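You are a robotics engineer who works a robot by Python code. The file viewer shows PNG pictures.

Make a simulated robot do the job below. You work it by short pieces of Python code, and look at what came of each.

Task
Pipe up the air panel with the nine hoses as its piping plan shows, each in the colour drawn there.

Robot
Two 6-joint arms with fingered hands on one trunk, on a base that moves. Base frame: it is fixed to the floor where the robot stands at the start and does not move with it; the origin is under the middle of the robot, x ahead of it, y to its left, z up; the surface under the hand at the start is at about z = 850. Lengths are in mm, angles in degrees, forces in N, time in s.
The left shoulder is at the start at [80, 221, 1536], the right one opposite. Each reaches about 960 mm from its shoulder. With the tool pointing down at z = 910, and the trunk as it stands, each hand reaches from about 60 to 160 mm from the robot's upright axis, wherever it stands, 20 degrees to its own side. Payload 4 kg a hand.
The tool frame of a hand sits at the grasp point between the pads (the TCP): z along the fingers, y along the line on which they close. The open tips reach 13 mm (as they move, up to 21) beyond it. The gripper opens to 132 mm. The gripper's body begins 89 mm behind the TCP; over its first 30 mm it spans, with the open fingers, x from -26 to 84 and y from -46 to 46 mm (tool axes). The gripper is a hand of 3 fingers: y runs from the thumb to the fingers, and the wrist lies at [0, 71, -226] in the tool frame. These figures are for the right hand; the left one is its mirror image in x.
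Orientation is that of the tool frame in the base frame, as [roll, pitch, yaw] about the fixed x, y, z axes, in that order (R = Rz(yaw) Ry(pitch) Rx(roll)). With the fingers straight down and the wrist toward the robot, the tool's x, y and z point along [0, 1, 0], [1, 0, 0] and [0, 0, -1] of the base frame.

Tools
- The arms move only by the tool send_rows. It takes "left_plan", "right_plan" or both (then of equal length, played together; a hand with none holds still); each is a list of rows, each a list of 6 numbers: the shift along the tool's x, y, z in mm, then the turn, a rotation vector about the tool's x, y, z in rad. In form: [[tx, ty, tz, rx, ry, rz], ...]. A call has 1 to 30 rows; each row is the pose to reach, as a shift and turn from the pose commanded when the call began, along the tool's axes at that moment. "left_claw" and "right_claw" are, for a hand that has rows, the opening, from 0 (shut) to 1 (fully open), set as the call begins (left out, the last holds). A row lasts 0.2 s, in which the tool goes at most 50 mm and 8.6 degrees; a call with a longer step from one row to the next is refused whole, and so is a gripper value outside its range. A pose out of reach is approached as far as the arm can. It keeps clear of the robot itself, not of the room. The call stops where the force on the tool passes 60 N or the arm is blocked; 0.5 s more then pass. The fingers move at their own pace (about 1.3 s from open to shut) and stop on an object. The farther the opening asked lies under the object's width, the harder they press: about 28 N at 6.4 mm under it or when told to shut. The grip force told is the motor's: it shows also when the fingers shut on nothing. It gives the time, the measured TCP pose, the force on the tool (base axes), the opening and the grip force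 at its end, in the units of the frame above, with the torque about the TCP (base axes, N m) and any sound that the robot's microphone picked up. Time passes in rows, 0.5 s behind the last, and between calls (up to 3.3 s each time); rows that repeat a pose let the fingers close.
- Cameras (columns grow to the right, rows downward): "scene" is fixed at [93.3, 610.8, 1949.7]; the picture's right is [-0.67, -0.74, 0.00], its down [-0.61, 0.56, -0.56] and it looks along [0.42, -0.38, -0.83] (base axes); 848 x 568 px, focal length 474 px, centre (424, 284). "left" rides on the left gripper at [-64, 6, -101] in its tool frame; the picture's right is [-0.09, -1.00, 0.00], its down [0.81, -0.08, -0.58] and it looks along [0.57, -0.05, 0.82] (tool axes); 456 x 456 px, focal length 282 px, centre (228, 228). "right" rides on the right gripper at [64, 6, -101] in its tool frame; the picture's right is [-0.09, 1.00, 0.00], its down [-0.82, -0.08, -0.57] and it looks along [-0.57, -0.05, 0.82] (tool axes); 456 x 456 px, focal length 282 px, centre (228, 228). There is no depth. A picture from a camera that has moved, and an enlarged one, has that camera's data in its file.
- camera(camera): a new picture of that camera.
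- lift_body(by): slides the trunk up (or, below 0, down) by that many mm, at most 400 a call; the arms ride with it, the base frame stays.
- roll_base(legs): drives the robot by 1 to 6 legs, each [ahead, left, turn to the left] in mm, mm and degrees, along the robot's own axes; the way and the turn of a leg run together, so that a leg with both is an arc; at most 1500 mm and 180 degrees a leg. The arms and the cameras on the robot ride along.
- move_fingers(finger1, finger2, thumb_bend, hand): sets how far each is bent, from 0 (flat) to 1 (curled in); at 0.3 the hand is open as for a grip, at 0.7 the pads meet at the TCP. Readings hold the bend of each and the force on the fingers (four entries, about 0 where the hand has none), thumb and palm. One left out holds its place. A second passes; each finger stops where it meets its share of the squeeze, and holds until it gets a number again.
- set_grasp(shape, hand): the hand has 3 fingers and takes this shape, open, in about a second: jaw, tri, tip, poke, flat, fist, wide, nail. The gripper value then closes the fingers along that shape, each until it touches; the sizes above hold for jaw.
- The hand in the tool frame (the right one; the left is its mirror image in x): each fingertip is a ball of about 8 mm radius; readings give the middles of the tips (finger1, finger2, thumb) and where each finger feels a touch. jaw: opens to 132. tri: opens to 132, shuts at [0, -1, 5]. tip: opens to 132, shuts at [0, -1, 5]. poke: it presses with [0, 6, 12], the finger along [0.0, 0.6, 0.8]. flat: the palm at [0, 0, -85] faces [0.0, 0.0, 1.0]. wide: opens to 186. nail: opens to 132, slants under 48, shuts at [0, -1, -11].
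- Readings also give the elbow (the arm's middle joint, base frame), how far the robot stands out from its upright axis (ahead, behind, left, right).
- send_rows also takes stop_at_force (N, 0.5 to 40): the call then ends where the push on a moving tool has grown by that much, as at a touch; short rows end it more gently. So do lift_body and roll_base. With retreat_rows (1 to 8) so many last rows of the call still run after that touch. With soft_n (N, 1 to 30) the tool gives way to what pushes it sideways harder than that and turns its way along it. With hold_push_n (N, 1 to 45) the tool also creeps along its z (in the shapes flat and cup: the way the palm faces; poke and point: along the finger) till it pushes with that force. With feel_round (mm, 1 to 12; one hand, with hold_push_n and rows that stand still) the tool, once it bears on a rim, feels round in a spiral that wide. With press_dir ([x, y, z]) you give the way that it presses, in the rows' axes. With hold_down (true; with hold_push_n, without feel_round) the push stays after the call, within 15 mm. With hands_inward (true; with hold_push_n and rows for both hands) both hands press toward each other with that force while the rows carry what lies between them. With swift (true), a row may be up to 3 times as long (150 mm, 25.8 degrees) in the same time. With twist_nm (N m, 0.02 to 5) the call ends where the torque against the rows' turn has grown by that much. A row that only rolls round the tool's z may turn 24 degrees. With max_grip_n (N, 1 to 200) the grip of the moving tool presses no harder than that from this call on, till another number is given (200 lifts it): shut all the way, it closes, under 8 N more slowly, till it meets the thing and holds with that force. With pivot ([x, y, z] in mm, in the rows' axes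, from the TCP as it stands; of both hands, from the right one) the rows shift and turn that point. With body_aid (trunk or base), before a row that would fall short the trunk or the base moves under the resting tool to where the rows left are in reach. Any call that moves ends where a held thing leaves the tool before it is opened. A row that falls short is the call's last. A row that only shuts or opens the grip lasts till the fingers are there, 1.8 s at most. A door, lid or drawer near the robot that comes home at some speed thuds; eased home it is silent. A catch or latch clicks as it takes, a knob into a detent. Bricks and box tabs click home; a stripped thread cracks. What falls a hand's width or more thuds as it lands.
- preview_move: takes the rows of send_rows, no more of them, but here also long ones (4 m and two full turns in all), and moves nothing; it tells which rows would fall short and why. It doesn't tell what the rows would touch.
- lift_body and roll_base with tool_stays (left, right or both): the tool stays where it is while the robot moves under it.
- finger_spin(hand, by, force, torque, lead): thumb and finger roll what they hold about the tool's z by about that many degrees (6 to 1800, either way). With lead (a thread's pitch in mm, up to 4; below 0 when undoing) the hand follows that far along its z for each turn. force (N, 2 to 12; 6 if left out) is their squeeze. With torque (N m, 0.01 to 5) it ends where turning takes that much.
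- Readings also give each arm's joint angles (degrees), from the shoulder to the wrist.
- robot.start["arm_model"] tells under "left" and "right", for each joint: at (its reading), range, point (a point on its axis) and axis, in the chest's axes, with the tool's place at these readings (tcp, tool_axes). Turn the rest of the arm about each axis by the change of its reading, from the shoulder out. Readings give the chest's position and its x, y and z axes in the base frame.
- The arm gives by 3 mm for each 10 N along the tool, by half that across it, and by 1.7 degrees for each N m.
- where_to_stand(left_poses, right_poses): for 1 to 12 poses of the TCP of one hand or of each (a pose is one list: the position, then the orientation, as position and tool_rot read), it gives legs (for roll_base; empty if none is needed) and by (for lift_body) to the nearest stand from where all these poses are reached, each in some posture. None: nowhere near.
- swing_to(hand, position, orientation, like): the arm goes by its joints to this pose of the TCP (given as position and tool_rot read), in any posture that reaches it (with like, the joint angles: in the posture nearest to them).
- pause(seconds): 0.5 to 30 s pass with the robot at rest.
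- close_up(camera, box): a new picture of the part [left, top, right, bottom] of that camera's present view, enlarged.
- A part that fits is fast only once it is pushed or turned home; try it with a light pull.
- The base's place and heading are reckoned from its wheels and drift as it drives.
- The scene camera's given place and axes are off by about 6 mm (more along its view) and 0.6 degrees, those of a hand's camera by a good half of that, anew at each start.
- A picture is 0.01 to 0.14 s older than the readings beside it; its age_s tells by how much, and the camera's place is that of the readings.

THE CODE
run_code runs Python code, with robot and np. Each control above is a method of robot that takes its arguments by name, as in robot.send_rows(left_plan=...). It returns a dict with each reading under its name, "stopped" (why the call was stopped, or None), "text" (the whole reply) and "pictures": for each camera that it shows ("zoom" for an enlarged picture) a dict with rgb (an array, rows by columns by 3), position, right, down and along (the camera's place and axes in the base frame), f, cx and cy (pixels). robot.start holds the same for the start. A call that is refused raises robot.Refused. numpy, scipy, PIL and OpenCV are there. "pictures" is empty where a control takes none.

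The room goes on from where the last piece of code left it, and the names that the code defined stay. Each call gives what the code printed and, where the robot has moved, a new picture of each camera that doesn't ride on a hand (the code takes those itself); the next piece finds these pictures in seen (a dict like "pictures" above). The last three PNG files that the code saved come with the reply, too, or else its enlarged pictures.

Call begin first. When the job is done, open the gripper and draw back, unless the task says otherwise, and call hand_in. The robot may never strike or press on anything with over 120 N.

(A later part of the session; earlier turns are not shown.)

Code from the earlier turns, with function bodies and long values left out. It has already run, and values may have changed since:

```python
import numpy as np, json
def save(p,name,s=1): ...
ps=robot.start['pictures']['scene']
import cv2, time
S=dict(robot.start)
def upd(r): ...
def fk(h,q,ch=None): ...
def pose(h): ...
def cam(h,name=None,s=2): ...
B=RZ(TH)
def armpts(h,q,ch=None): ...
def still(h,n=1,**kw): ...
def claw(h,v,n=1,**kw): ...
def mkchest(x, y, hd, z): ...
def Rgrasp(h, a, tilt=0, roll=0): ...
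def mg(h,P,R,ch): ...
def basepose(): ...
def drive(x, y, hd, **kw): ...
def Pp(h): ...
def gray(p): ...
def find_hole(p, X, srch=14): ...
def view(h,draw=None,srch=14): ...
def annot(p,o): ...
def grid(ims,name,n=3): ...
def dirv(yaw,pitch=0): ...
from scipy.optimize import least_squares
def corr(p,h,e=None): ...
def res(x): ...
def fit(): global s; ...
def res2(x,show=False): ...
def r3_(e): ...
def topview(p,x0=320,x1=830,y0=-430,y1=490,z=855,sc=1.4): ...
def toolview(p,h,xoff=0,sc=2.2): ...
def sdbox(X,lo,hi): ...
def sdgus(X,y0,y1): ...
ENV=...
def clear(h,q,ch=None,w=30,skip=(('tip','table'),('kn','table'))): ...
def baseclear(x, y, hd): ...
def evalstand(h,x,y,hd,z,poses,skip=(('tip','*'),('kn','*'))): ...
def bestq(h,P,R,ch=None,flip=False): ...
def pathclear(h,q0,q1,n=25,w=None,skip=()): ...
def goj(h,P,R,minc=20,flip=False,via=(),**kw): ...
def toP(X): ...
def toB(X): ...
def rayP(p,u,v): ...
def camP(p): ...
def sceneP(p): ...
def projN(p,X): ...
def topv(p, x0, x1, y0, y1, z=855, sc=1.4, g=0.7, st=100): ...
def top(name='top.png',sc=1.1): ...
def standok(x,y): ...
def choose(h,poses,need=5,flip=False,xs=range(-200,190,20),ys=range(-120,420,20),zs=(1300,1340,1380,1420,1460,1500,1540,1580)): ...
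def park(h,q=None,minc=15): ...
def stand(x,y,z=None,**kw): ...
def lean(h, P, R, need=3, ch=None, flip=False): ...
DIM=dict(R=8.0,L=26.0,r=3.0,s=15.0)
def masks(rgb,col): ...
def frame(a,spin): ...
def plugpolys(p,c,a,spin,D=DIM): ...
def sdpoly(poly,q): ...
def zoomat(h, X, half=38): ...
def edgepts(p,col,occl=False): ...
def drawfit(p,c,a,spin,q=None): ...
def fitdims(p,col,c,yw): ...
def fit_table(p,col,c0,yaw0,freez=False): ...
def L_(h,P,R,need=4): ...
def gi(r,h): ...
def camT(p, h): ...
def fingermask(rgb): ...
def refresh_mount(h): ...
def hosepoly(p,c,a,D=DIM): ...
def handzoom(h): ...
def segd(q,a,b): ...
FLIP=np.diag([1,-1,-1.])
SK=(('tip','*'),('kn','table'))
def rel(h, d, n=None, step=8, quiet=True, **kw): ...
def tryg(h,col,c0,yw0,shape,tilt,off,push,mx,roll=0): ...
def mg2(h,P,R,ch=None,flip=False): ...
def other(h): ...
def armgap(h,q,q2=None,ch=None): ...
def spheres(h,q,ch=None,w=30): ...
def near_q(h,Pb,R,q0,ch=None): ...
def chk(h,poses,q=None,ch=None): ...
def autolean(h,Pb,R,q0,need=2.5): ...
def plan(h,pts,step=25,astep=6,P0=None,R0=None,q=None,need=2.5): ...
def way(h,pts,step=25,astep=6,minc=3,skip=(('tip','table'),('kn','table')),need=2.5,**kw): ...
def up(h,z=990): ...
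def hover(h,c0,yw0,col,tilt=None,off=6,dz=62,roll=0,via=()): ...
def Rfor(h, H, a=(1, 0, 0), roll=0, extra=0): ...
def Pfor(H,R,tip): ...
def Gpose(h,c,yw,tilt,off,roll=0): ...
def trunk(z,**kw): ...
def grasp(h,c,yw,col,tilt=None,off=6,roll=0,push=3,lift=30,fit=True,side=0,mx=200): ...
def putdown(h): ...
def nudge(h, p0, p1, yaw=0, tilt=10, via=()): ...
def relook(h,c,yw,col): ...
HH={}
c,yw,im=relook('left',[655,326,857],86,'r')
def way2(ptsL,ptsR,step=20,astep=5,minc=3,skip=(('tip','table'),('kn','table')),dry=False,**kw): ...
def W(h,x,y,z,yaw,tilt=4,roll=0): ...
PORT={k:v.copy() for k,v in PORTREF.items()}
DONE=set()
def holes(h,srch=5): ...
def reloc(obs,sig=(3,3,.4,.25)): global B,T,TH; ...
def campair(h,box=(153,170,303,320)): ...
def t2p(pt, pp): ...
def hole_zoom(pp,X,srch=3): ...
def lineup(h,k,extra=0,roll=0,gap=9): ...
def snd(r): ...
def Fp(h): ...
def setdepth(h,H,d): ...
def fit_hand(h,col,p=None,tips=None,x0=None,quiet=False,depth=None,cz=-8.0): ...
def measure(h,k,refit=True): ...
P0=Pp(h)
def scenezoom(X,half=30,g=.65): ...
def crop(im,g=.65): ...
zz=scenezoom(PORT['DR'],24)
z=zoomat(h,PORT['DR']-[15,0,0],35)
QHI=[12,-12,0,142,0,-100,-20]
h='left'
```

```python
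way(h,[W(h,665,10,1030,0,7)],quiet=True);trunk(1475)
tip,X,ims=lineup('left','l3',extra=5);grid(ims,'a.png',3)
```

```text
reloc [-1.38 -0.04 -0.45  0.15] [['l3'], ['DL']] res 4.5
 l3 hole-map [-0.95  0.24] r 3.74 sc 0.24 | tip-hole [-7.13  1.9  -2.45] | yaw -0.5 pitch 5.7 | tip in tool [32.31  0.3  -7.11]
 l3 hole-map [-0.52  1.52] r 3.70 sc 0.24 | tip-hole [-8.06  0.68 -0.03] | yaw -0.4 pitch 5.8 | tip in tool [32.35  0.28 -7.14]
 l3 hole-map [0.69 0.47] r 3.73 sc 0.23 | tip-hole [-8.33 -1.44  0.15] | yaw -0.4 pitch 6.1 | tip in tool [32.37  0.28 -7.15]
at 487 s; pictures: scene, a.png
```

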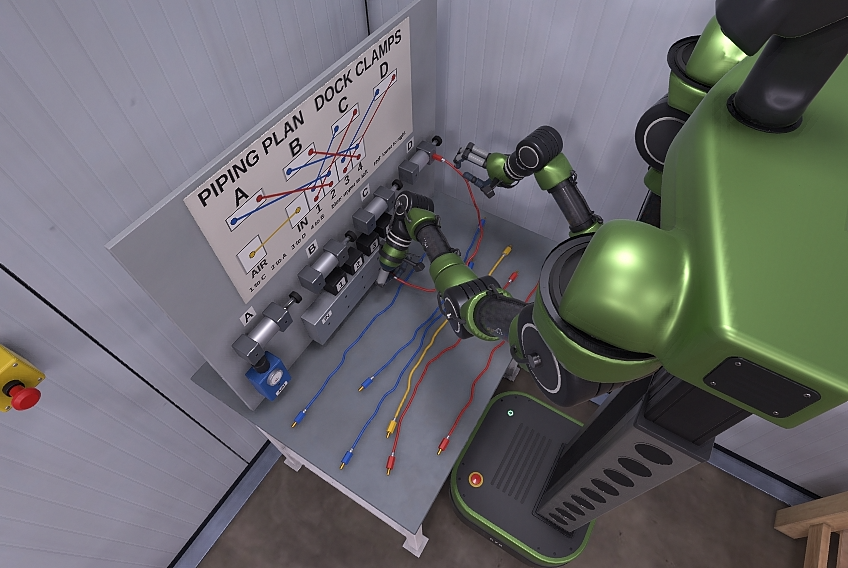

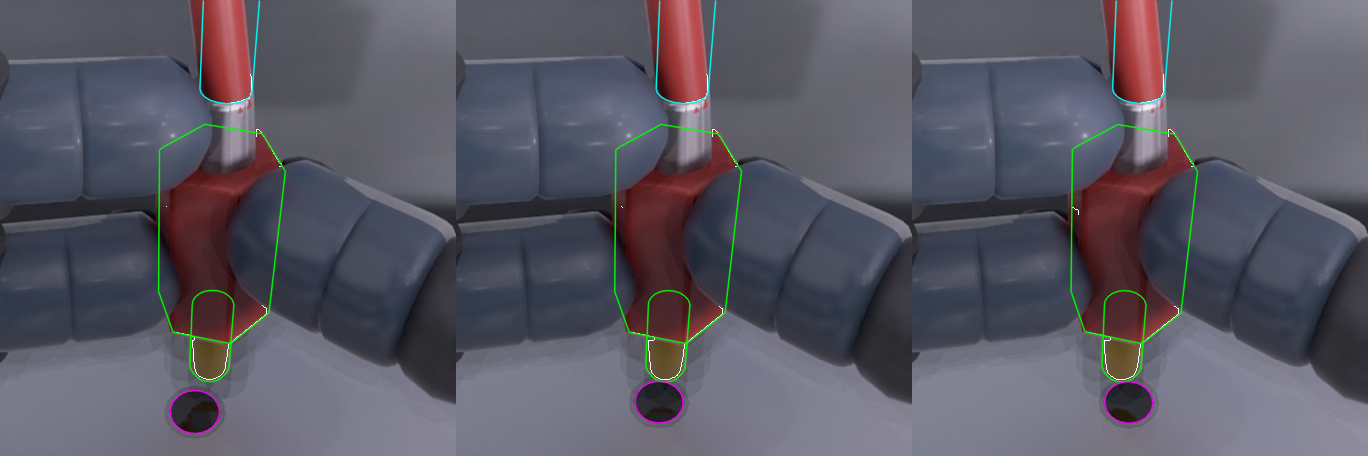

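```python
def stubvis(h,pt):
    # how much of the stub's end is hidden, in mm along the picture
    H=HH[h];body,brass=masks(pt['rgb'],H['col']);uv0=projN(H['p'],H['tip']);d=uv0-projN(H['p'],H['c']);d/=np.linalg.norm(d)
    def ext(rgb):
        m=masks(rgb,H['col'])[1].astype(np.float32);s=np.arange(-70,30);n=np.array([-d[1],d[0]])
        pts=(uv0[None,None]+s[:,None,None]*d+np.arange(-6,7)[None,:,None]*n).astype(np.float32)
        v=cv2.remap(m,pts[...,0],pts[...,1],cv2.INTER_LINEAR).mean(1)>.6
        return s[v].max() if v.any() else -70
    return (ext(H['p']['rgb'])-ext(pt['rgb']))*H['depth']/pt['f']
def approach(h,k,gap,f=3.5):
    P0=Pp(h);r=rel(h,[gap+9,0,0],step=1,stop_at_force=f);still(h,1)
    pt,pp=campair(h);P,R=t2p(pt,pp);dp=P+R@HH[h]['tip']-PORT[k];t=Pp(h)-P0;hid=stubvis(h,pt)
    print(' approach: stopped',bool(r['stopped']),'travel',t,'beyond face %.1f'%(t[0]-gap),'cam',dp,'F',Fp(h),'hidden %.1f'%hid,snd(r))
    return t[0]-gap,dp[0],hid,(255*(pt['rgb']/255)**.7).astype(np.uint8)
rel(h,[0,1.0,0],1);still(h,2);tip,X,im=measure(h,'l3');e=X-tip
if abs(e[1])>.5:rel(h,[0,e[1]*.7,0],1);still(h,1)
d1,d2,hid,im2=approach(h,'l3',e[0]);grid([im,im2],'a.png',2)
```

```text
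l3 hole-map [-1.01  0.08] r 3.73 sc 0.23 | tip-hole [-8.49  0.26 -0.09] | yaw -0.4 pitch 5.9 | tip in tool [32.37  0.29 -7.15]
 approach: stopped True travel [12.3   1.06  1.3 ] beyond face 3.8 cam [3.28 0.27 2.19] F [-1.81  0.22 -0.3 ] hidden 1.5 []
at 492 s; pictures: scene, a.png
```

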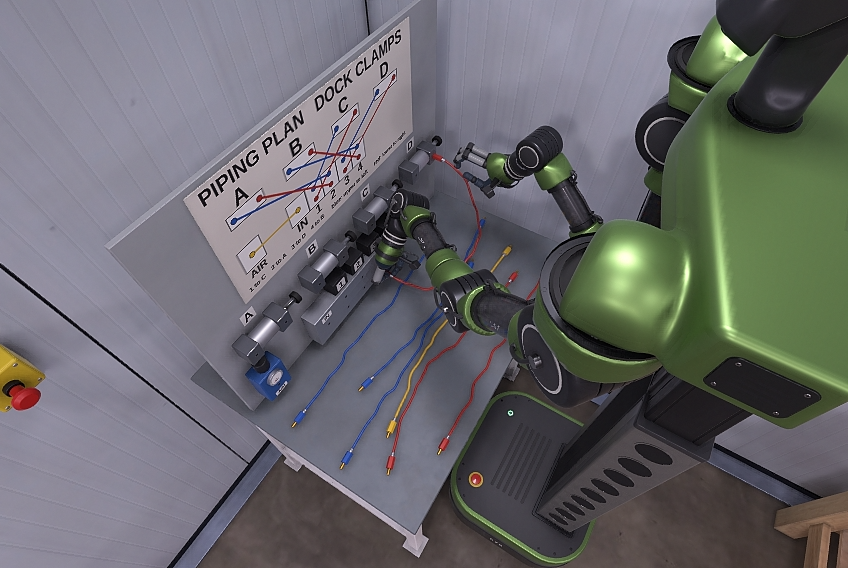

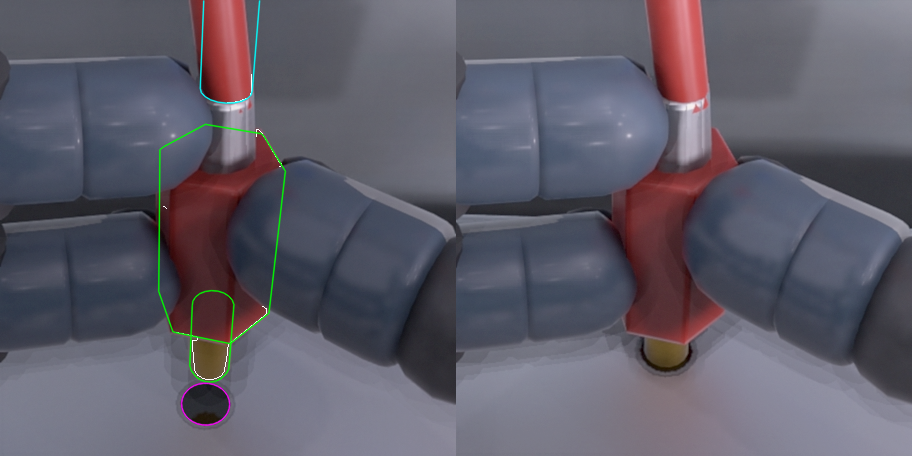

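```python
def push(h,k,fmax=30,log=True):
    P0=Pp(h);tot=0;snap=False;L=[]
    for i in range(20):
        r=rel(h,[1.8,0,0],2);tot+=1.8;F=Fp(h);d=Pp(h)-P0;L.append('%.1f:%.0f%s'%(d[0],-F[0],'*' if snd(r) else ''))
        if snd(r):print(snd(r));snap=True;break
        if -F[0]>fmax or r['stopped']:break
    if snap:
        for i in range(4):
            if -Fp(h)[0]>19:break
            r=rel(h,[1.5,0,0],2);tot+=1.5;F=Fp(h);d=Pp(h)-P0;L.append('%.1f:%.0f'%(d[0],-F[0]))
    print(' push',' '.join(L),'F',Fp(h),r[h+'_finger forces'],r.get(h+'_touch'),'TCP',Pp(h));return snap
def tug(h):
    P0=Pp(h);F=-Fp(h)[0]
    if F>6:rel(h,[-(F-4)*.4,0,0],2)
    for i in range(10):
        rel(h,[-1.2,0,0],2)
        if Fp(h)[0]>3.5 or (Pp(h)-P0)[0]<-3:break
    print(' tug F',Fp(h),'moved',Pp(h)-P0);ok=Fp(h)[0]>3.5 and (Pp(h)-P0)[0]>-2
    rel(h,[1.5,0,0],1);return ok
ok=push(h,'l3')
```

```text
push 0.1:3 0.4:8 0.7:11 1.8:14 2.0:16 4.5:16 4.7:18 4.9:23 4.9:27 4.3:30 4.5:33 F [-33.3    0.23   3.9 ] [22.8, 14.0, 0.0, 0.0, 26.7, 0.0] [[-9.2, 5.4, -5.4], [10.3, 7.8, -7.1], [1.5, -5.5, -8.9]] TCP [751.52 -23.84 896.17]
at 499 s; pictures: scene
```

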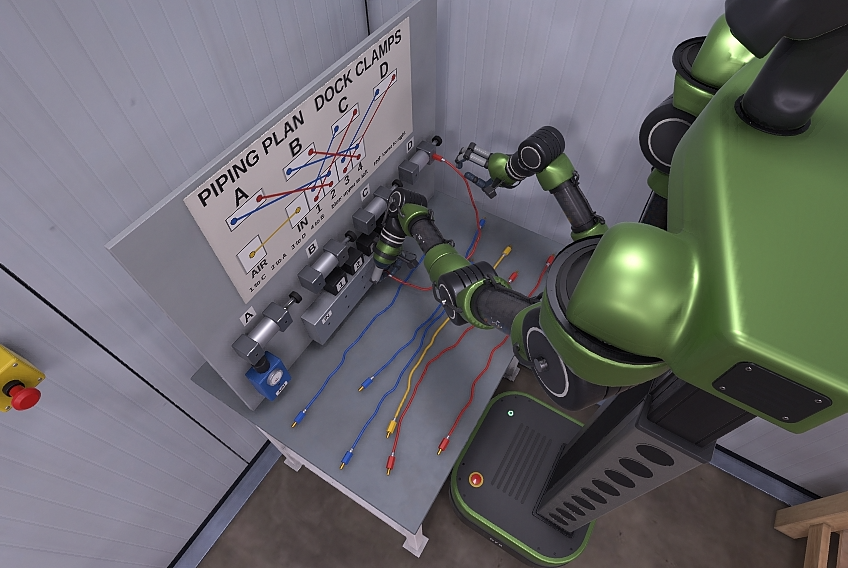

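```python
def Mp(h,n=3):
    Ms=[];Fs=[]
    for i in range(n):
        r=still(h,1);Ms.append(B.T@np.array(r[h+'_wrist_torque']));Fs.append(Fp(h))
    M=np.mean(Ms,0);F=np.mean(Fs,0);d=B.T@pose(h)[1]@(HH[h]['tip']-HH[h]['a']*5)
    return F,M-np.cross(d/1000,F)
def turn(h,ax,deg,n=2,shift=(0,0,0),**kw):
    # turn about the plug tip; ax in the panel frame
    P,R=pose(h);w=R.T@(B@np.array(ax,float))*np.radians(deg);v=R.T@(B@np.array(shift,float))
    r=upd(robot.send_rows(**{h+'_plan':[[float(x) for x in np.r_[v*k/n,w*k/n]] for k in range(1,n+1)]},pivot=[float(x) for x in HH[h]['tip']-HH[h]['a']*5],**kw));return r
print(Mp(h));rel(h,[-9,0,0],3);print(Mp(h),Pp(h),np.degrees((B.T@pose(h)[1])[0,2]))
for i in range(2):
    r=turn(h,[0,1,0],1.0);print(Mp(h),Pp(h),np.degrees((B.T@pose(h)[1])[0,2]),snd(r))
```

```text
(array([-34.32,   1.13,   3.67]), array([-0.01,  0.26,  0.01]))
(array([-14.55,   1.2 ,   2.7 ]), array([-0.  ,  0.15,  0.01])) [751.49 -23.93 896.37] 6.997645359621826
(array([-14.97,   1.67,   2.47]), array([-0.02,  0.1 ,  0.01])) [751.46 -24.03 896.57] 6.294346204396378 []
(array([-14.9 ,   1.1 ,   2.07]), array([ 0.  ,  0.1 , -0.02])) [751.07 -23.6  896.97] 5.106454033747005 []
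at 505 s; pictures: scene
```

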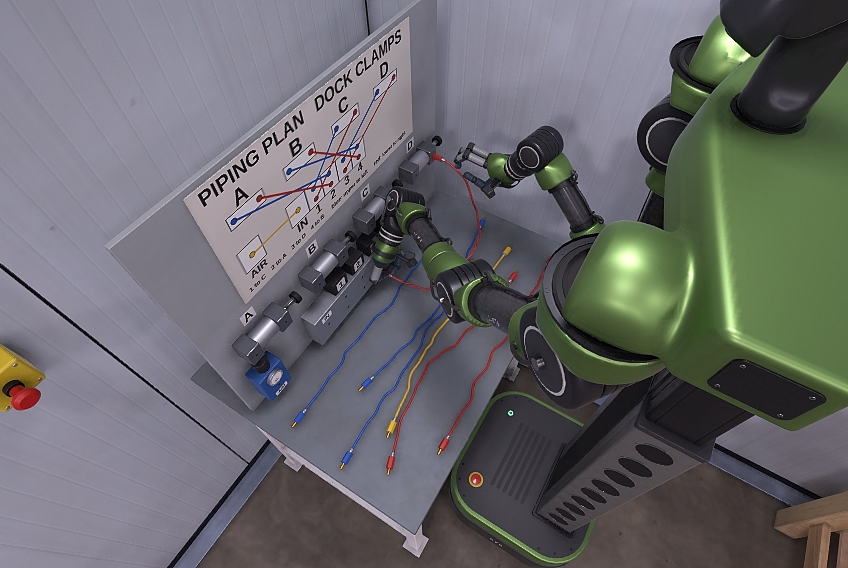

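```python
def Mnow(h):
    M=B.T@np.array(S[h+'_wrist_torque']);d=B.T@pose(h)[1]@(HH[h]['tip']-HH[h]['a']*5);return M-np.cross(d/1000,Fp(h))
def push(h,k,fmax=30):
    P0=Pp(h);snap=False;L=[]
    def lg(r):L.append('%.1f:%.0f(%.2f,%.2f)%s'%((Pp(h)-P0)[0],-Fp(h)[0],Mnow(h)[1],Mnow(h)[2],'*' if snd(r) else ''))
    for i in range(20):
        r=rel(h,[1.8,0,0],2);lg(r)
        if snd(r):print(snd(r));snap=True;break
        if -Fp(h)[0]>fmax or r['stopped'] or Mnow(h)[1]<-.6:break
    if snap:
        for i in range(4):
            if -Fp(h)[0]>19 or Mnow(h)[1]<-.6:break
            r=rel(h,[1.5,0,0],2);lg(r)
    print(' push',' '.join(L),'\n F',Fp(h),r[h+'_finger forces'],r.get(h+'_touch'),'TCP',Pp(h));return snap
ok=push(h,'l3')
pt,pp=campair(h);grid([(255*(pt['rgb']/255)**.7).astype(np.uint8)],'a.png',1)
```

```text
push 0.2:18(0.10,0.01) 0.4:22(0.10,0.02) 1.9:25(0.12,-0.04) 2.2:27(0.21,0.03) 2.3:30(0.21,0.05) 2.4:35(0.21,0.03) 
 F [-35.35   2.09   5.4 ] [25.8, 13.6, 0.1, 0.1, 28.7, 0.1] [[-7.9, 5.0, -5.2], [9.8, 6.9, -7.2], [1.6, -4.9, -8.9]] TCP [753.51 -23.8  897.47]
at 509 s; pictures: scene, a.png
```

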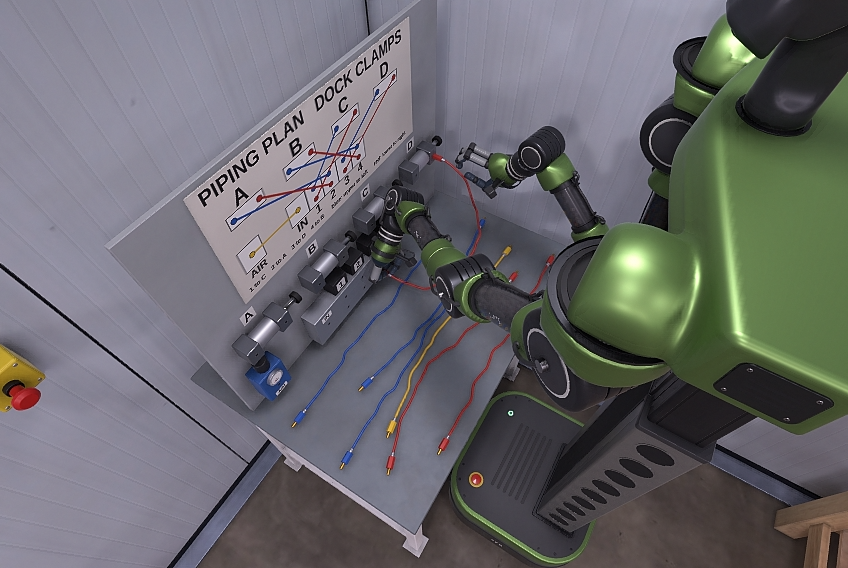

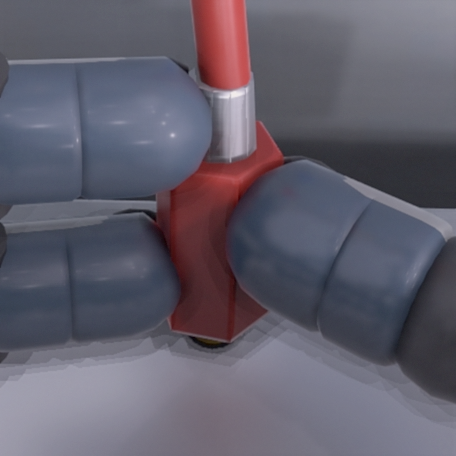

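```python
rel(h,[-8,0,0],3);print(Mp(h,2),Pp(h))
for i in range(4):
    r=rel(h,[0,0,.9],2);print(Mp(h,2),Pp(h),snd(r))
    if snd(r):break
```

```text
(array([-18.2 ,   1.93,   3.3 ]), array([0.  , 0.15, 0.  ])) [753.39 -23.87 897.67]
(array([-17.97,   1.81,   1.8 ]), array([-0.01,  0.11, -0.  ])) [753.48 -23.89 897.87] []
(array([-15.97,  -0.6 ,  -1.2 ]), array([-0.02,  0.08,  0.01])) [753.54 -23.7  898.27] []
(array([-18.39,  -0.31,  -1.25]), array([-0.01,  0.09,  0.04])) [752.23 -24.25 899.07] []
(array([-18.23,  -0.3 ,  -1.05]), array([-0.02,  0.1 , -0.  ])) [752.23 -24.25 899.07] []
at 515 s; pictures: scene
```

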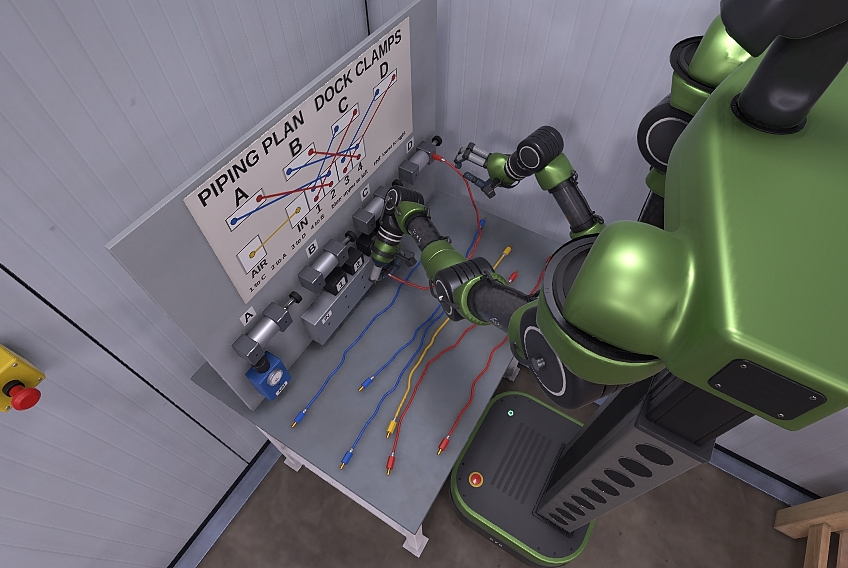

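```python
ok=push(h,'l3')
pt,pp=campair(h);grid([(255*(pt['rgb']/255)**.7).astype(np.uint8)],'a.png',1)
```

```text
['heard: snap']
 push 2.4:19(0.06,0.03) 5.7:14(0.11,0.08)* 5.8:11(0.05,0.06) 5.7:8(0.02,0.04) 5.7:14(0.09,-0.00) 5.8:17(0.07,-0.00) 
 F [-16.88  -1.38  -4.1 ] [22.1, 14.2, 0.0, 0.0, 24.4, 0.0] [[-9.3, 5.9, -4.5], [13.4, 7.1, -5.9], [1.9, -4.7, -8.1]] TCP [758.07 -23.89 899.27]
at 519 s; pictures: scene, a.png
```

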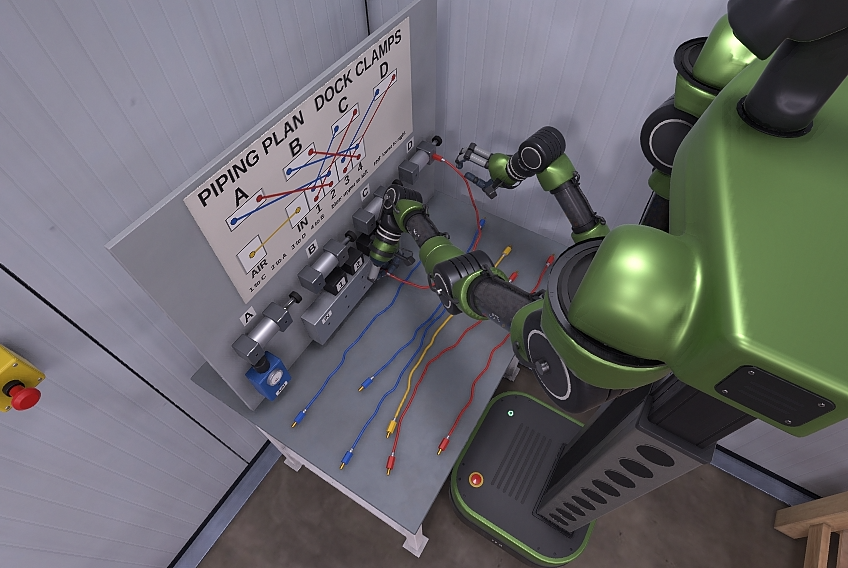

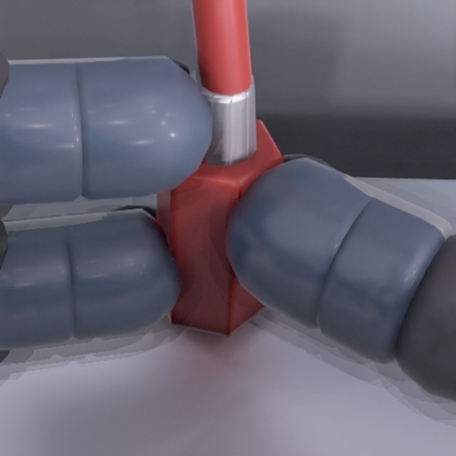

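```python
def release(h,k,w=26,upz=26):
    claw(h,w/132,3);r=rel(h,[-6,0,0],2);r=rel(h,[-4,0,upz],step=6,stop_at_force=5);r=rel(h,[-35,0,12],step=10,stop_at_force=5)
    if r['stopped']:print('release stopped',Fp(h))
    DONE.add(k)
def seated(h,k):
    z=zoomat(h,PORT[k]-[15,0,0],35);return drawfit(z,PORT[k]-[13,0,0],dirv(0),0)
print(tug(h));release(h,'l3')
grid([seated(h,'l3'),cam(h)['rgb']],'a.png',2)
```

```text
tug F [ 4.74  0.16 -4.4 ] moved [0.11 0.38 1.6 ]
True
at 533 s; pictures: scene, a.png
```

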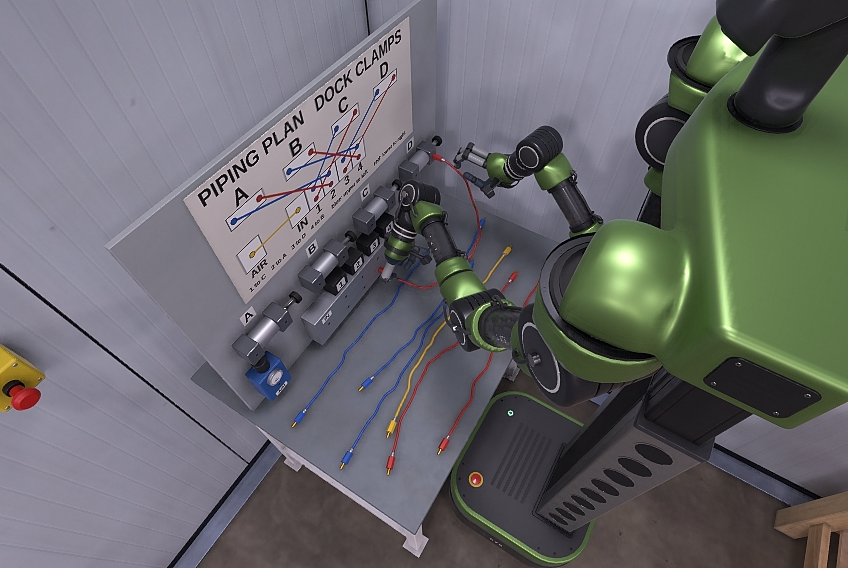

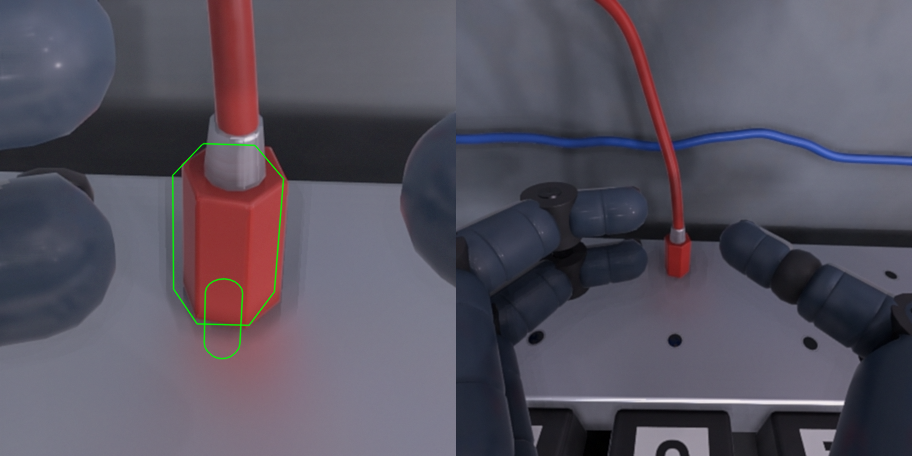

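```python
way('left',[W('left',660,20,1030,0,15)],quiet=True);trunk(1578);park('left',[45,-20,0,130,0,-105,0])
top(sc=1.2);pr=camP(corr(cam('right'),'right'));save(pr,'a.png',1.5)
```

```text
at 541 s; pictures: scene, top.png, a.png
```

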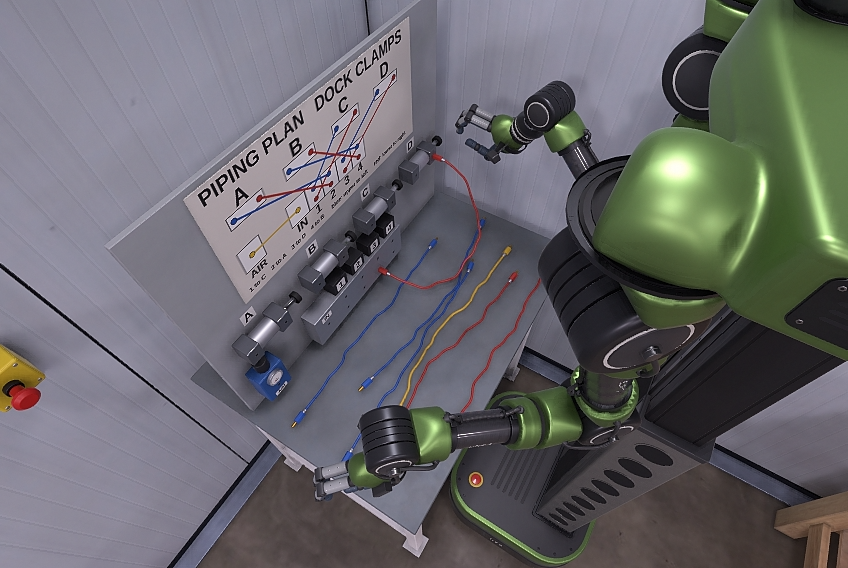

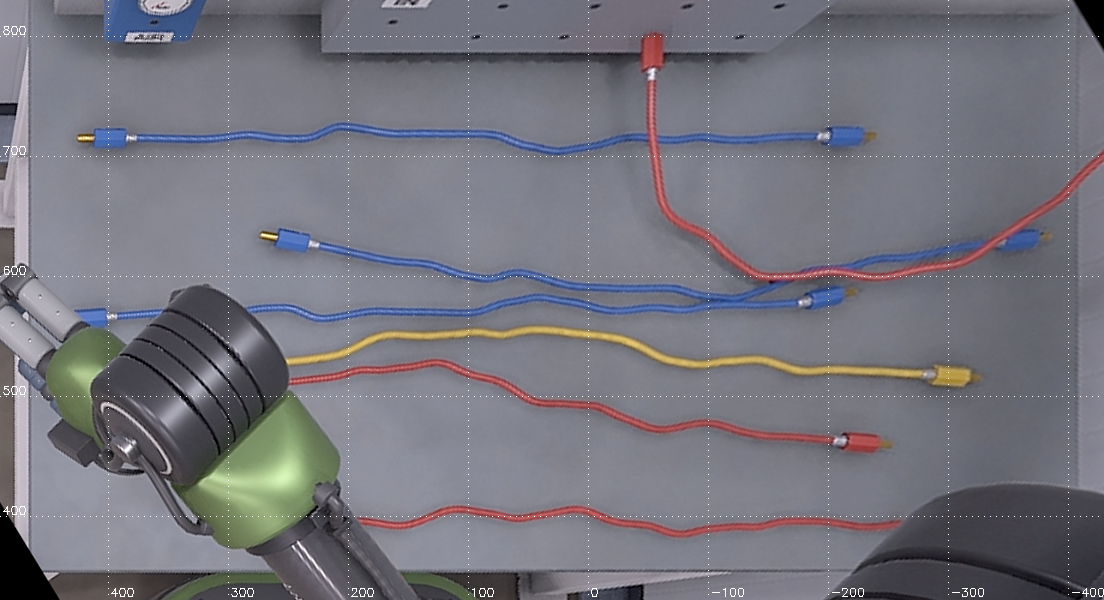

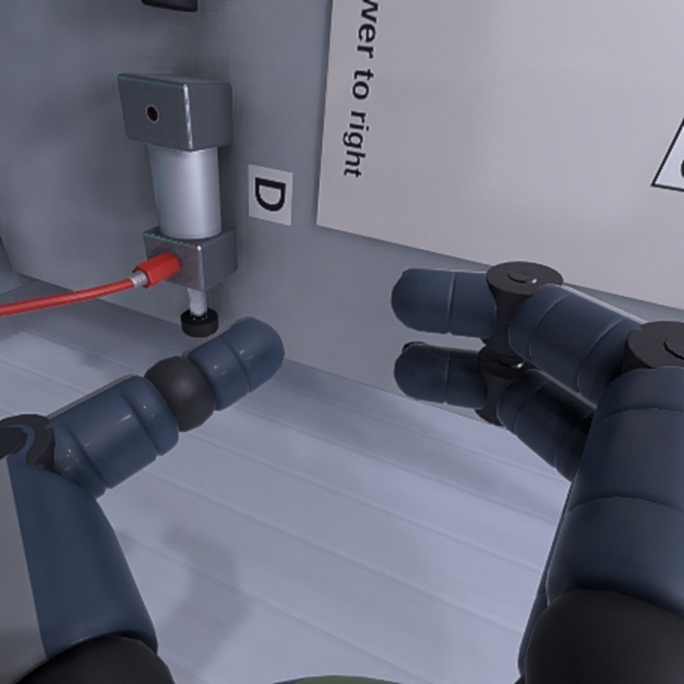

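```python
nudge('left',np.array([748,413.]),np.array([690,413.]))
c,yw,im=hover('left',np.array([660,396,857.]),100,'b',roll=-3)
HH['left']=grasp('left',c,yw,'b',tilt=9,off=8,push=8,roll=-4,lift=25)
grid([im,HH['left']['im']],'a.png',2)
```

```text
Traceback (most recent call last):
  File "code98", line 2, in <module>
    nudge('left',np.array([748,413.]),np.array([690,413.]))
    ~~~~~^^^^^^^^^^^^^^^^^^^^^^^^^^^^^^^^^^^^^^^^^^^^^^^^^^
  File "code72", line 5, in nudge
    goj(h,np.r_[p0,900],R,minc=5,quiet=True,via=via)
    ~~~^^^^^^^^^^^^^^^^^^^^^^^^^^^^^^^^^^^^^^^^^^^^^
  File "code44", line 13, in goj
    if c[0]<minc: raise Exception('clearance %s'%(c,))
                  ^^^^^^^^^^^^^^^^^^^^^^^^^^^^^^^^^^^^
Exception: clearance (3.6, 'tip', 'air')
at 543 s; pictures: scene
```

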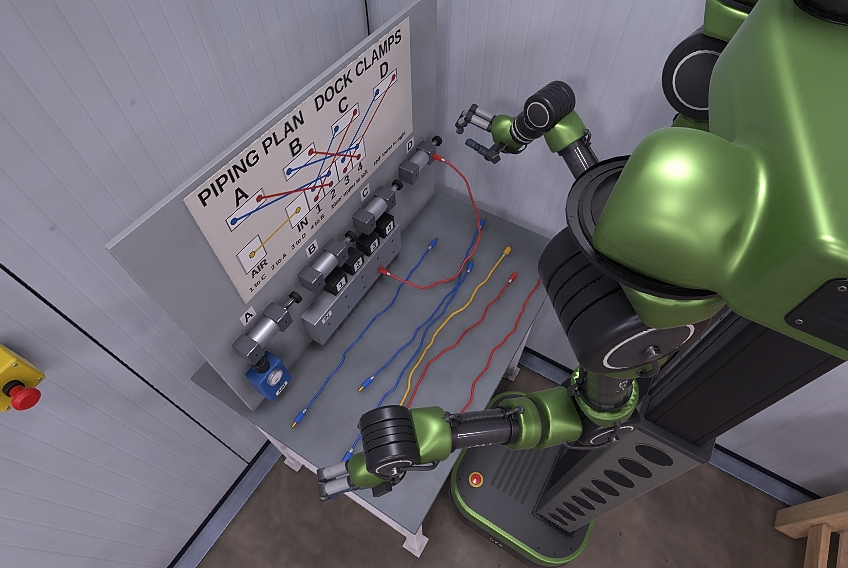

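```python
def nudge(h,p0,p1,yaw=0,tilt=10,via=(),back=35):
    R=Rgrasp(h,dirv(yaw),tilt);claw(h,8/132,2);d=np.r_[np.array(p0)-p1,0];d/=np.linalg.norm(d)
    goj(h,np.r_[p0,915]-d*back,R,minc=5,quiet=True,via=via)
    way(h,[(np.r_[p0,874]-d*back*.4,R),(np.r_[p0,872],R),(np.r_[p0,858],R)],step=12,skip=SK,quiet=True,minc=0)
    r=rel(h,[0,0,-13],step=2,stop_at_force=2.5);print('touch',Pp(h));rel(h,[0,0,1.5],1)
    r=rel(h,np.r_[np.array(p1)-p0,0],step=5,stop_at_force=6);print(r['stopped'],Pp(h))
    rel(h,d*4,1);rel(h,[0,0,55],step=14);claw(h,26/132,2)
nudge('left',np.array([747,415.]),np.array([690,415.]))
c,yw,im=hover('left',np.array([660,396,857.]),100,'b',roll=-3)
HH['left']=grasp('left',c,yw,'b',tilt=9,off=8,push=8,roll=-4,lift=25)
grid([im,HH['left']['im']],'a.png',2)
```

```text
touch [747.23 413.46 848.77]
None [690.6  413.39 852.57]
plug [659.64 394.6  857.  ] 103.5 {'n': 243, 'rms': 0.16, 'spin': 0, 'pitch': -0.0}
touch [ 2.21 -2.45  1.33] [0.0, 0.0, 0.0, 0.1, 0.9, 0.1] True
  w 7.2 g 27.7 [[-12.4, 10.8, -11.6], [11.4, 12.0, -9.5], [-0.1, -9.9, -14.3]] [12.3, 13.8, 0.0, 0.0, 25.2, 0.0] [[-11.5, 5.9, -10.1], [13.1, 7.1, -6.3], [0.3, -5.4, -11.1]]
  w 6.2 g 27.7 [[-12.0, 10.2, -10.6], [11.4, 12.0, -9.5], [-0.6, -8.0, -15.9]] [10.6, 15.0, 0.1, 0.0, 25.8, 0.1] [[-8.5, 4.6, -5.7], [9.5, 7.2, -6.1], [1.2, -4.9, -9.2]]
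  in hand left : c [ 7.31  1.32 -8.  ] tip [34.43  0.61 -9.13] yaw 1.5 pitch 2.4 spin -47 rms 0.21 n 249
at 571 s; pictures: scene, a.png
```

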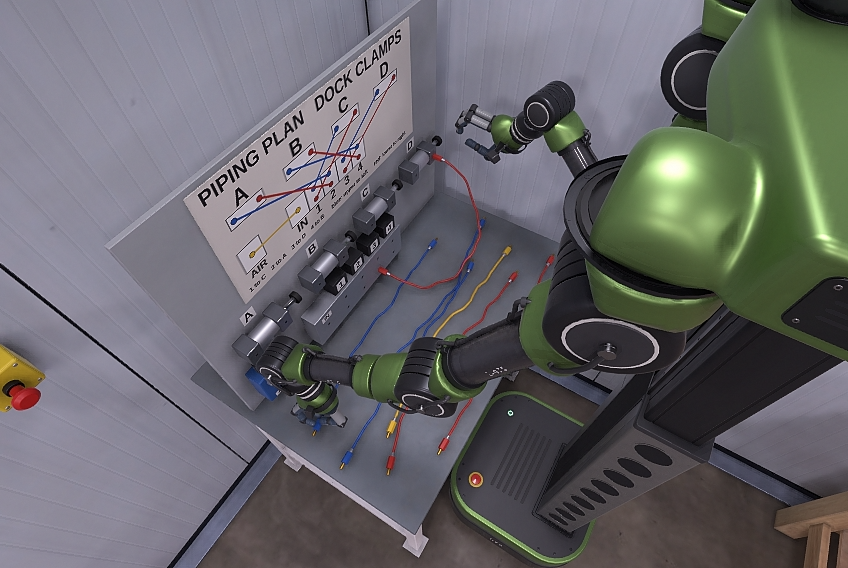

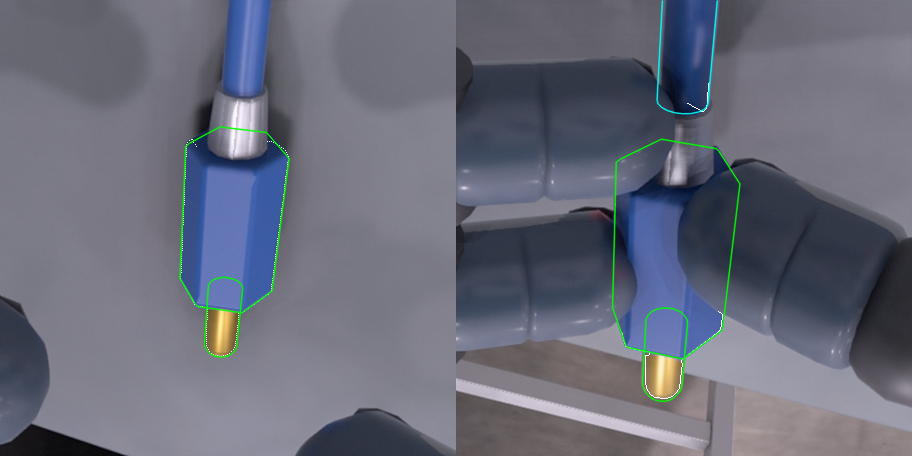

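```python
h='left'
way(h,[W(h,655,480,890,98,6,-3),W(h,640,645,900,92,6,-3)],step=12,astep=3);gi(S,h)
top(sc=1.2);
```

```text
t=576 stop=None | l p=[429.4, 804.7, 899.7] rpy=[172.7, -9.7, 109.4] F=[1.1, -1.1, -1.5] w=6.2 g=28.1
  w 6.2 g 28.1 [[-12.0, 10.2, -10.6], [11.4, 12.0, -9.5], [-0.6, -8.0, -15.9]] [10.5, 14.9, 0.1, 0.1, 25.8, 0.1] [[-8.5, 4.7, -5.1], [10.3, 6.5, -5.9], [1.3, -5.0, -8.1]]
at 576 s; pictures: scene, top.png
```

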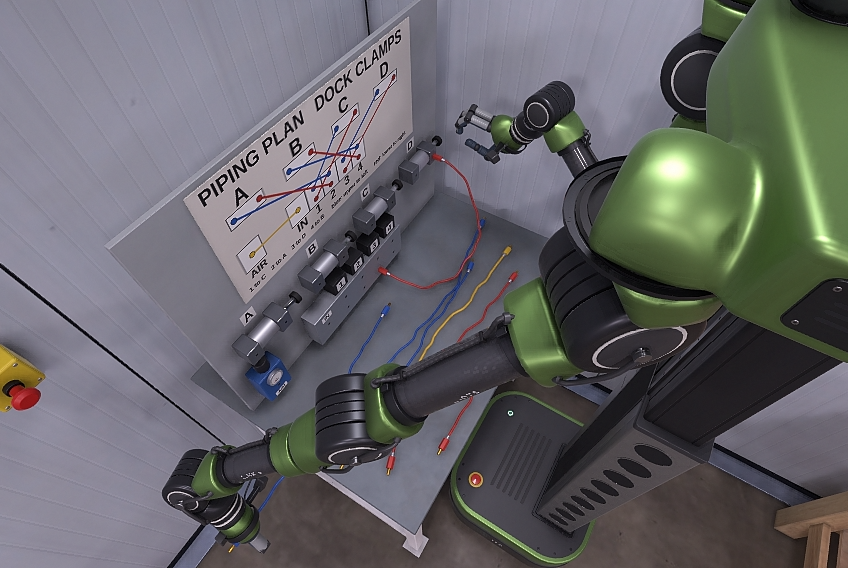

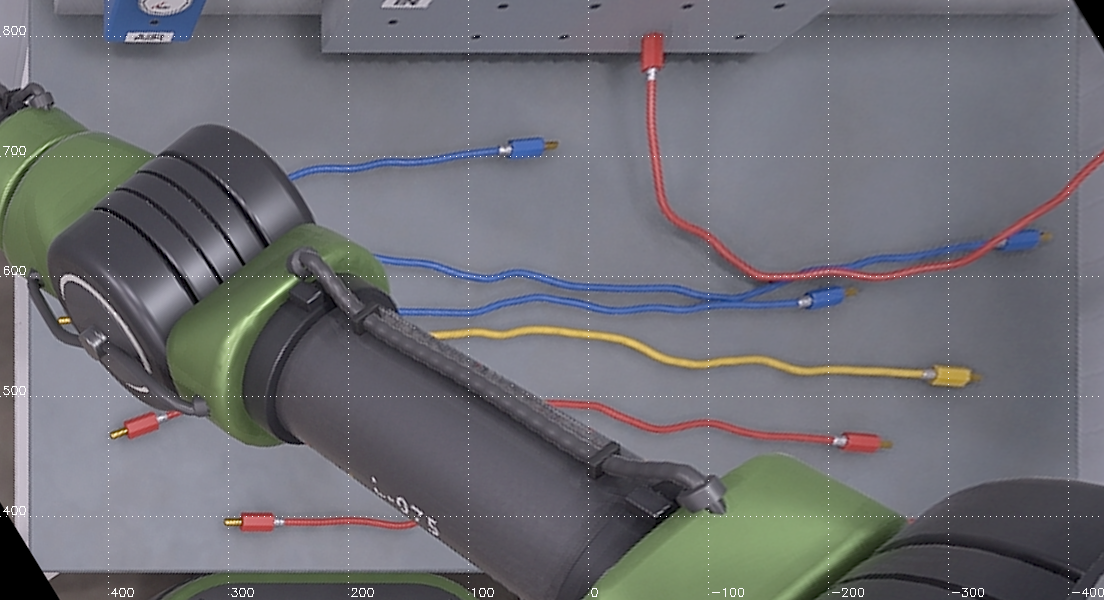

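```python
h='right'
Rn=Rgrasp(h,dirv(0),10);G,Rg=Gpose(h,(652,52,857),-92,9,8,3)
for z_ in(1578,1540,1500,1460):
    ch=mkchest(*basepose(),z_);print(z_,mg2(h,np.array([738,36,848]),Rn,ch),mg2(h,G,Rg,ch),mg2(h,G+[0,0,20],Rg,ch),mg2('left',Pp('left'),pose('left')[1],ch))
```

```text
1578 -99 -99 -99 -99
1540 -4.027186697763938 -3.5553527261895113 4.3808392601785755 6.697871764228509
1500 8.62100555887929 4.629624114258064 0.03410817764739704 9.54806994413154
1460 14.631610454853515 -4.041986923189441 -7.784031298966269 2.776015504531614
at 576 s; pictures: none, as the robot has not moved
```

```python
trunk(1502,tool_stays='left');print(Pp('left'),S['chest position'])
nudge('right',np.array([739,36.]),np.array([682,36.]),via=[[-10,10,0,110,0,-100,-70]])
c,yw,im=hover('right',np.array([652,52,857.]),-100,'b',roll=3)
grid([im,cam(h)['rgb']],'a.png',2)
```

```text
[639.65 646.66 901.17] [147.8, 84.5, 1504.2]
touch [739.12  34.14 863.37]
None [681.25  35.17 861.77]
plug [661.98  55.79 857.  ] -101.0 {'n': 273, 'rms': 0.13, 'spin': -1, 'pitch': -0.5}
at 599 s; pictures: scene, a.png
```

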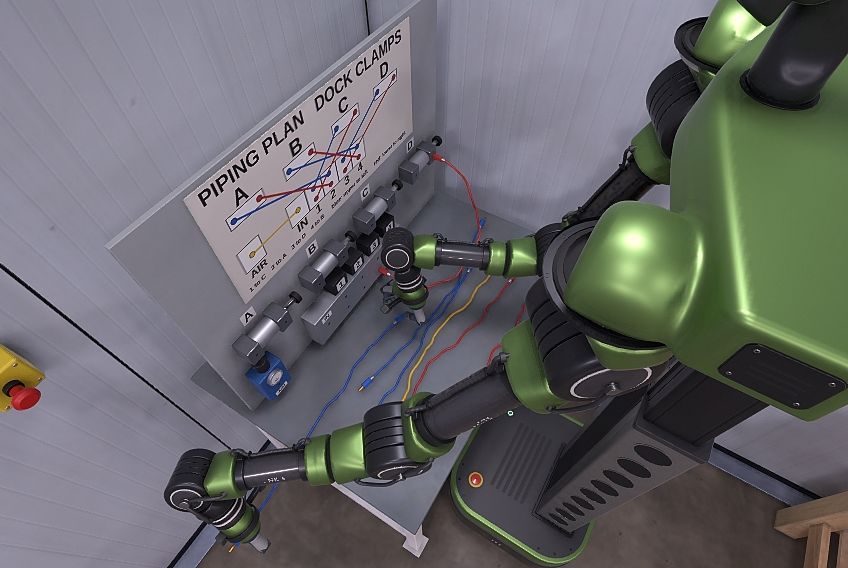

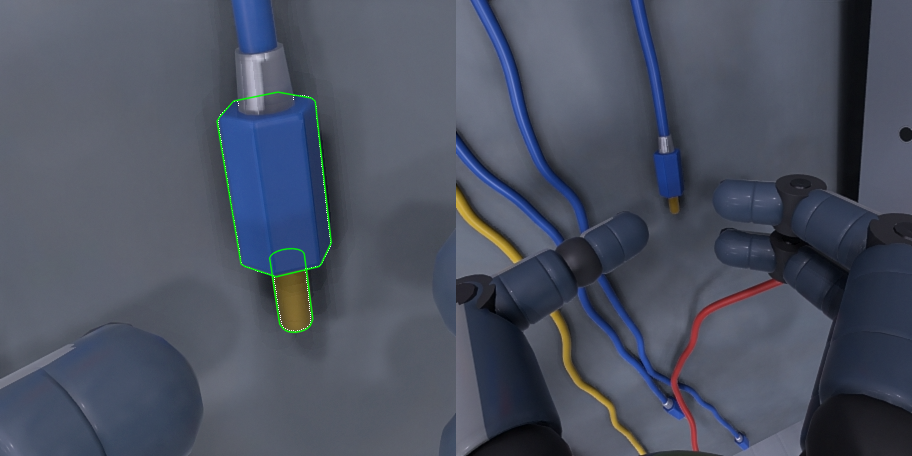

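```python
def addplug(k):
    DONE.add(k);X=PORT[k];ENV['p'+k]=((736,X[1]-8,X[2]-8),(774,X[1]+8,X[2]+8))
for k in list(DONE):addplug(k)
def release(h,k,w=26,upz=26):
    claw(h,w/132,3);r=rel(h,[-6,0,0],2);r=rel(h,[-4,0,upz],step=6,stop_at_force=5);r=rel(h,[-35,0,12],step=10,stop_at_force=5)
    if r['stopped']:print('release stopped',Fp(h))
    addplug(k)
SK=(('tip','table'),('kn','table'),('tip','man'),('tip','cyl'),('tip','air'))
def _fit_hand(h,col,p=None,tips=None,x0=None,quiet=True,zc=7.5):
    p=handzoom(h) if p is None else p;tips=np.array(S[h+'_fingertips']) if tips is None else tips
    f=dict(p)
    for k in('position','right','down','along'):f[k]=FLIP@p[k]
    sx=1 if h=='left' else -1;q,m=edgepts(f,col);keep=np.ones(len(q),bool)
    for t,d in zip(tips,([0,30,-3],[0,30,-3],[0,-22,-20])):
        z=(t-p['position'])@p['along'];keep&=segd(q,projN(p,t),projN(p,t+d))>9.2*p['f']/z
    q=q[keep];c0=np.array([sx*6.,-1,zc]);mm=((c0-f['position'])@f['along'])/f['f']
    def un(x):return x[:3],dirv(x[3]+(0 if sx>0 else 180),x[4]),np.radians(x[5])
    def sd(x,q):
        c,a,sp=un(x);po=plugpolys(f,c,a,sp)
        return np.minimum(np.minimum(sdpoly(po[0],q)+.1/mm,sdpoly(po[1],q)+x[6]/mm),sdpoly(hosepoly(f,c,a),q)+x[7]/mm)*mm+.5*mm
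    xp=np.r_[c0,0,-2,0,.3,.2];sg=np.array([4,3,.25,6,8,1e3,.25,.2]);best=None
    starts=[np.r_[c0+[dx*sx,0,0],0,pt,sp,.3,.2] for sp in(-20,0,20) for dx,pt in((0,-1),(3,-6),(-3,-3))] if x0 is None else [x0]
    for x in starts:
        for thr in((4,2.5,1.5,.9) if x0 is None else (2.5,1.5,.9)):
            c,a,sp=un(x);e=sd(x,q);ok=np.abs(e)<thr
            d0=projN(f,c+a*27)-projN(f,c-a*21);d0/=np.linalg.norm(d0);s0=(q-projN(f,c-a*21))@d0*mm
            ok&=(s0>-4)&~((s0>3.5)&(s0<14)&(e<-.4))
            qq=q[ok][::(3 if thr>1 else 1)]
            if len(qq)<12:break
            w=np.sqrt(60/len(qq))
            x=least_squares(lambda x:np.r_[np.arcsinh(sd(x,qq)/.25)*w,(x-xp)/sg],x,x_scale=[1,1,1,2,2,5,.2,.2],max_nfev=12).x
        e=sd(x,q);sc_=np.exp(-(e/.3)**2).sum()-((x-xp)**2/sg**2).sum()*2
        if best is None or sc_>best[0]:best=(sc_,x,qq)
    _,x,qq=best;c,a,sp=un(x);im=drawfit(f,c,a,sp,qq);cv2.polylines(im,[np.round((hosepoly(f,c,a)-.5)*16).astype(np.int32)],True,(0,255,255),1,cv2.LINE_AA,4)
    return dict(c=FLIP@c,a=FLIP@a,tip=FLIP@(c+a*(DIM['L']/2+DIM['s'])),x=x,rms=float(sd(x,qq).std()),n=len(qq),im=im,p=p,col=col)
HH['right']=grasp('right',c,yw,'b',tilt=9,off=7.5,push=8,roll=5,lift=25)
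HH['left']=fit_hand('left','b')
grid([HH['left']['im'],HH['right']['im']],'a.png',2)
```

```text
touch [2.46 1.11 1.43] [0.1, 0.0, 0.0, 0.1, 0.4, 0.1] True
  w 7.6 g 28.0 [[12.5, 10.0, -11.7], [-12.2, 12.6, -10.4], [0.1, -10.6, -15.1]] [12.3, 14.3, 0.0, 0.0, 25.3, 0.1] [[12.0, 5.1, -10.2], [-13.0, 7.5, -6.1], [0.5, -4.9, -11.6]]
Traceback (most recent call last):
  File "code103", line 37, in <module>
    HH['right']=grasp('right',c,yw,'b',tilt=9,off=7.5,push=8,roll=5,lift=25)
                ~~~~~^^^^^^^^^^^^^^^^^^^^^^^^^^^^^^^^^^^^^^^^^^^^^^^^^^^^^^^
  File "code67", line 12, in grasp
    rel(h,[0,0,12],step=4);way(h,[(Pp(h)+[0,0,lift-12],None)],step=9,quiet=True,skip=SK);r=still(h,6);gi(r,h)
                           ~~~^^^^^^^^^^^^^^^^^^^^^^^^^^^^^^^^^^^^^^^^^^^^^^^^^^^^^^^^^^
  File "code62", line 33, in way
    if c[0]<minc: raise Exception('clearance %s'%(c,))
                  ^^^^^^^^^^^^^^^^^^^^^^^^^^^^^^^^^^^^
Exception: clearance (2.5, 'wrist', 'cyl')
at 606 s; pictures: scene
```

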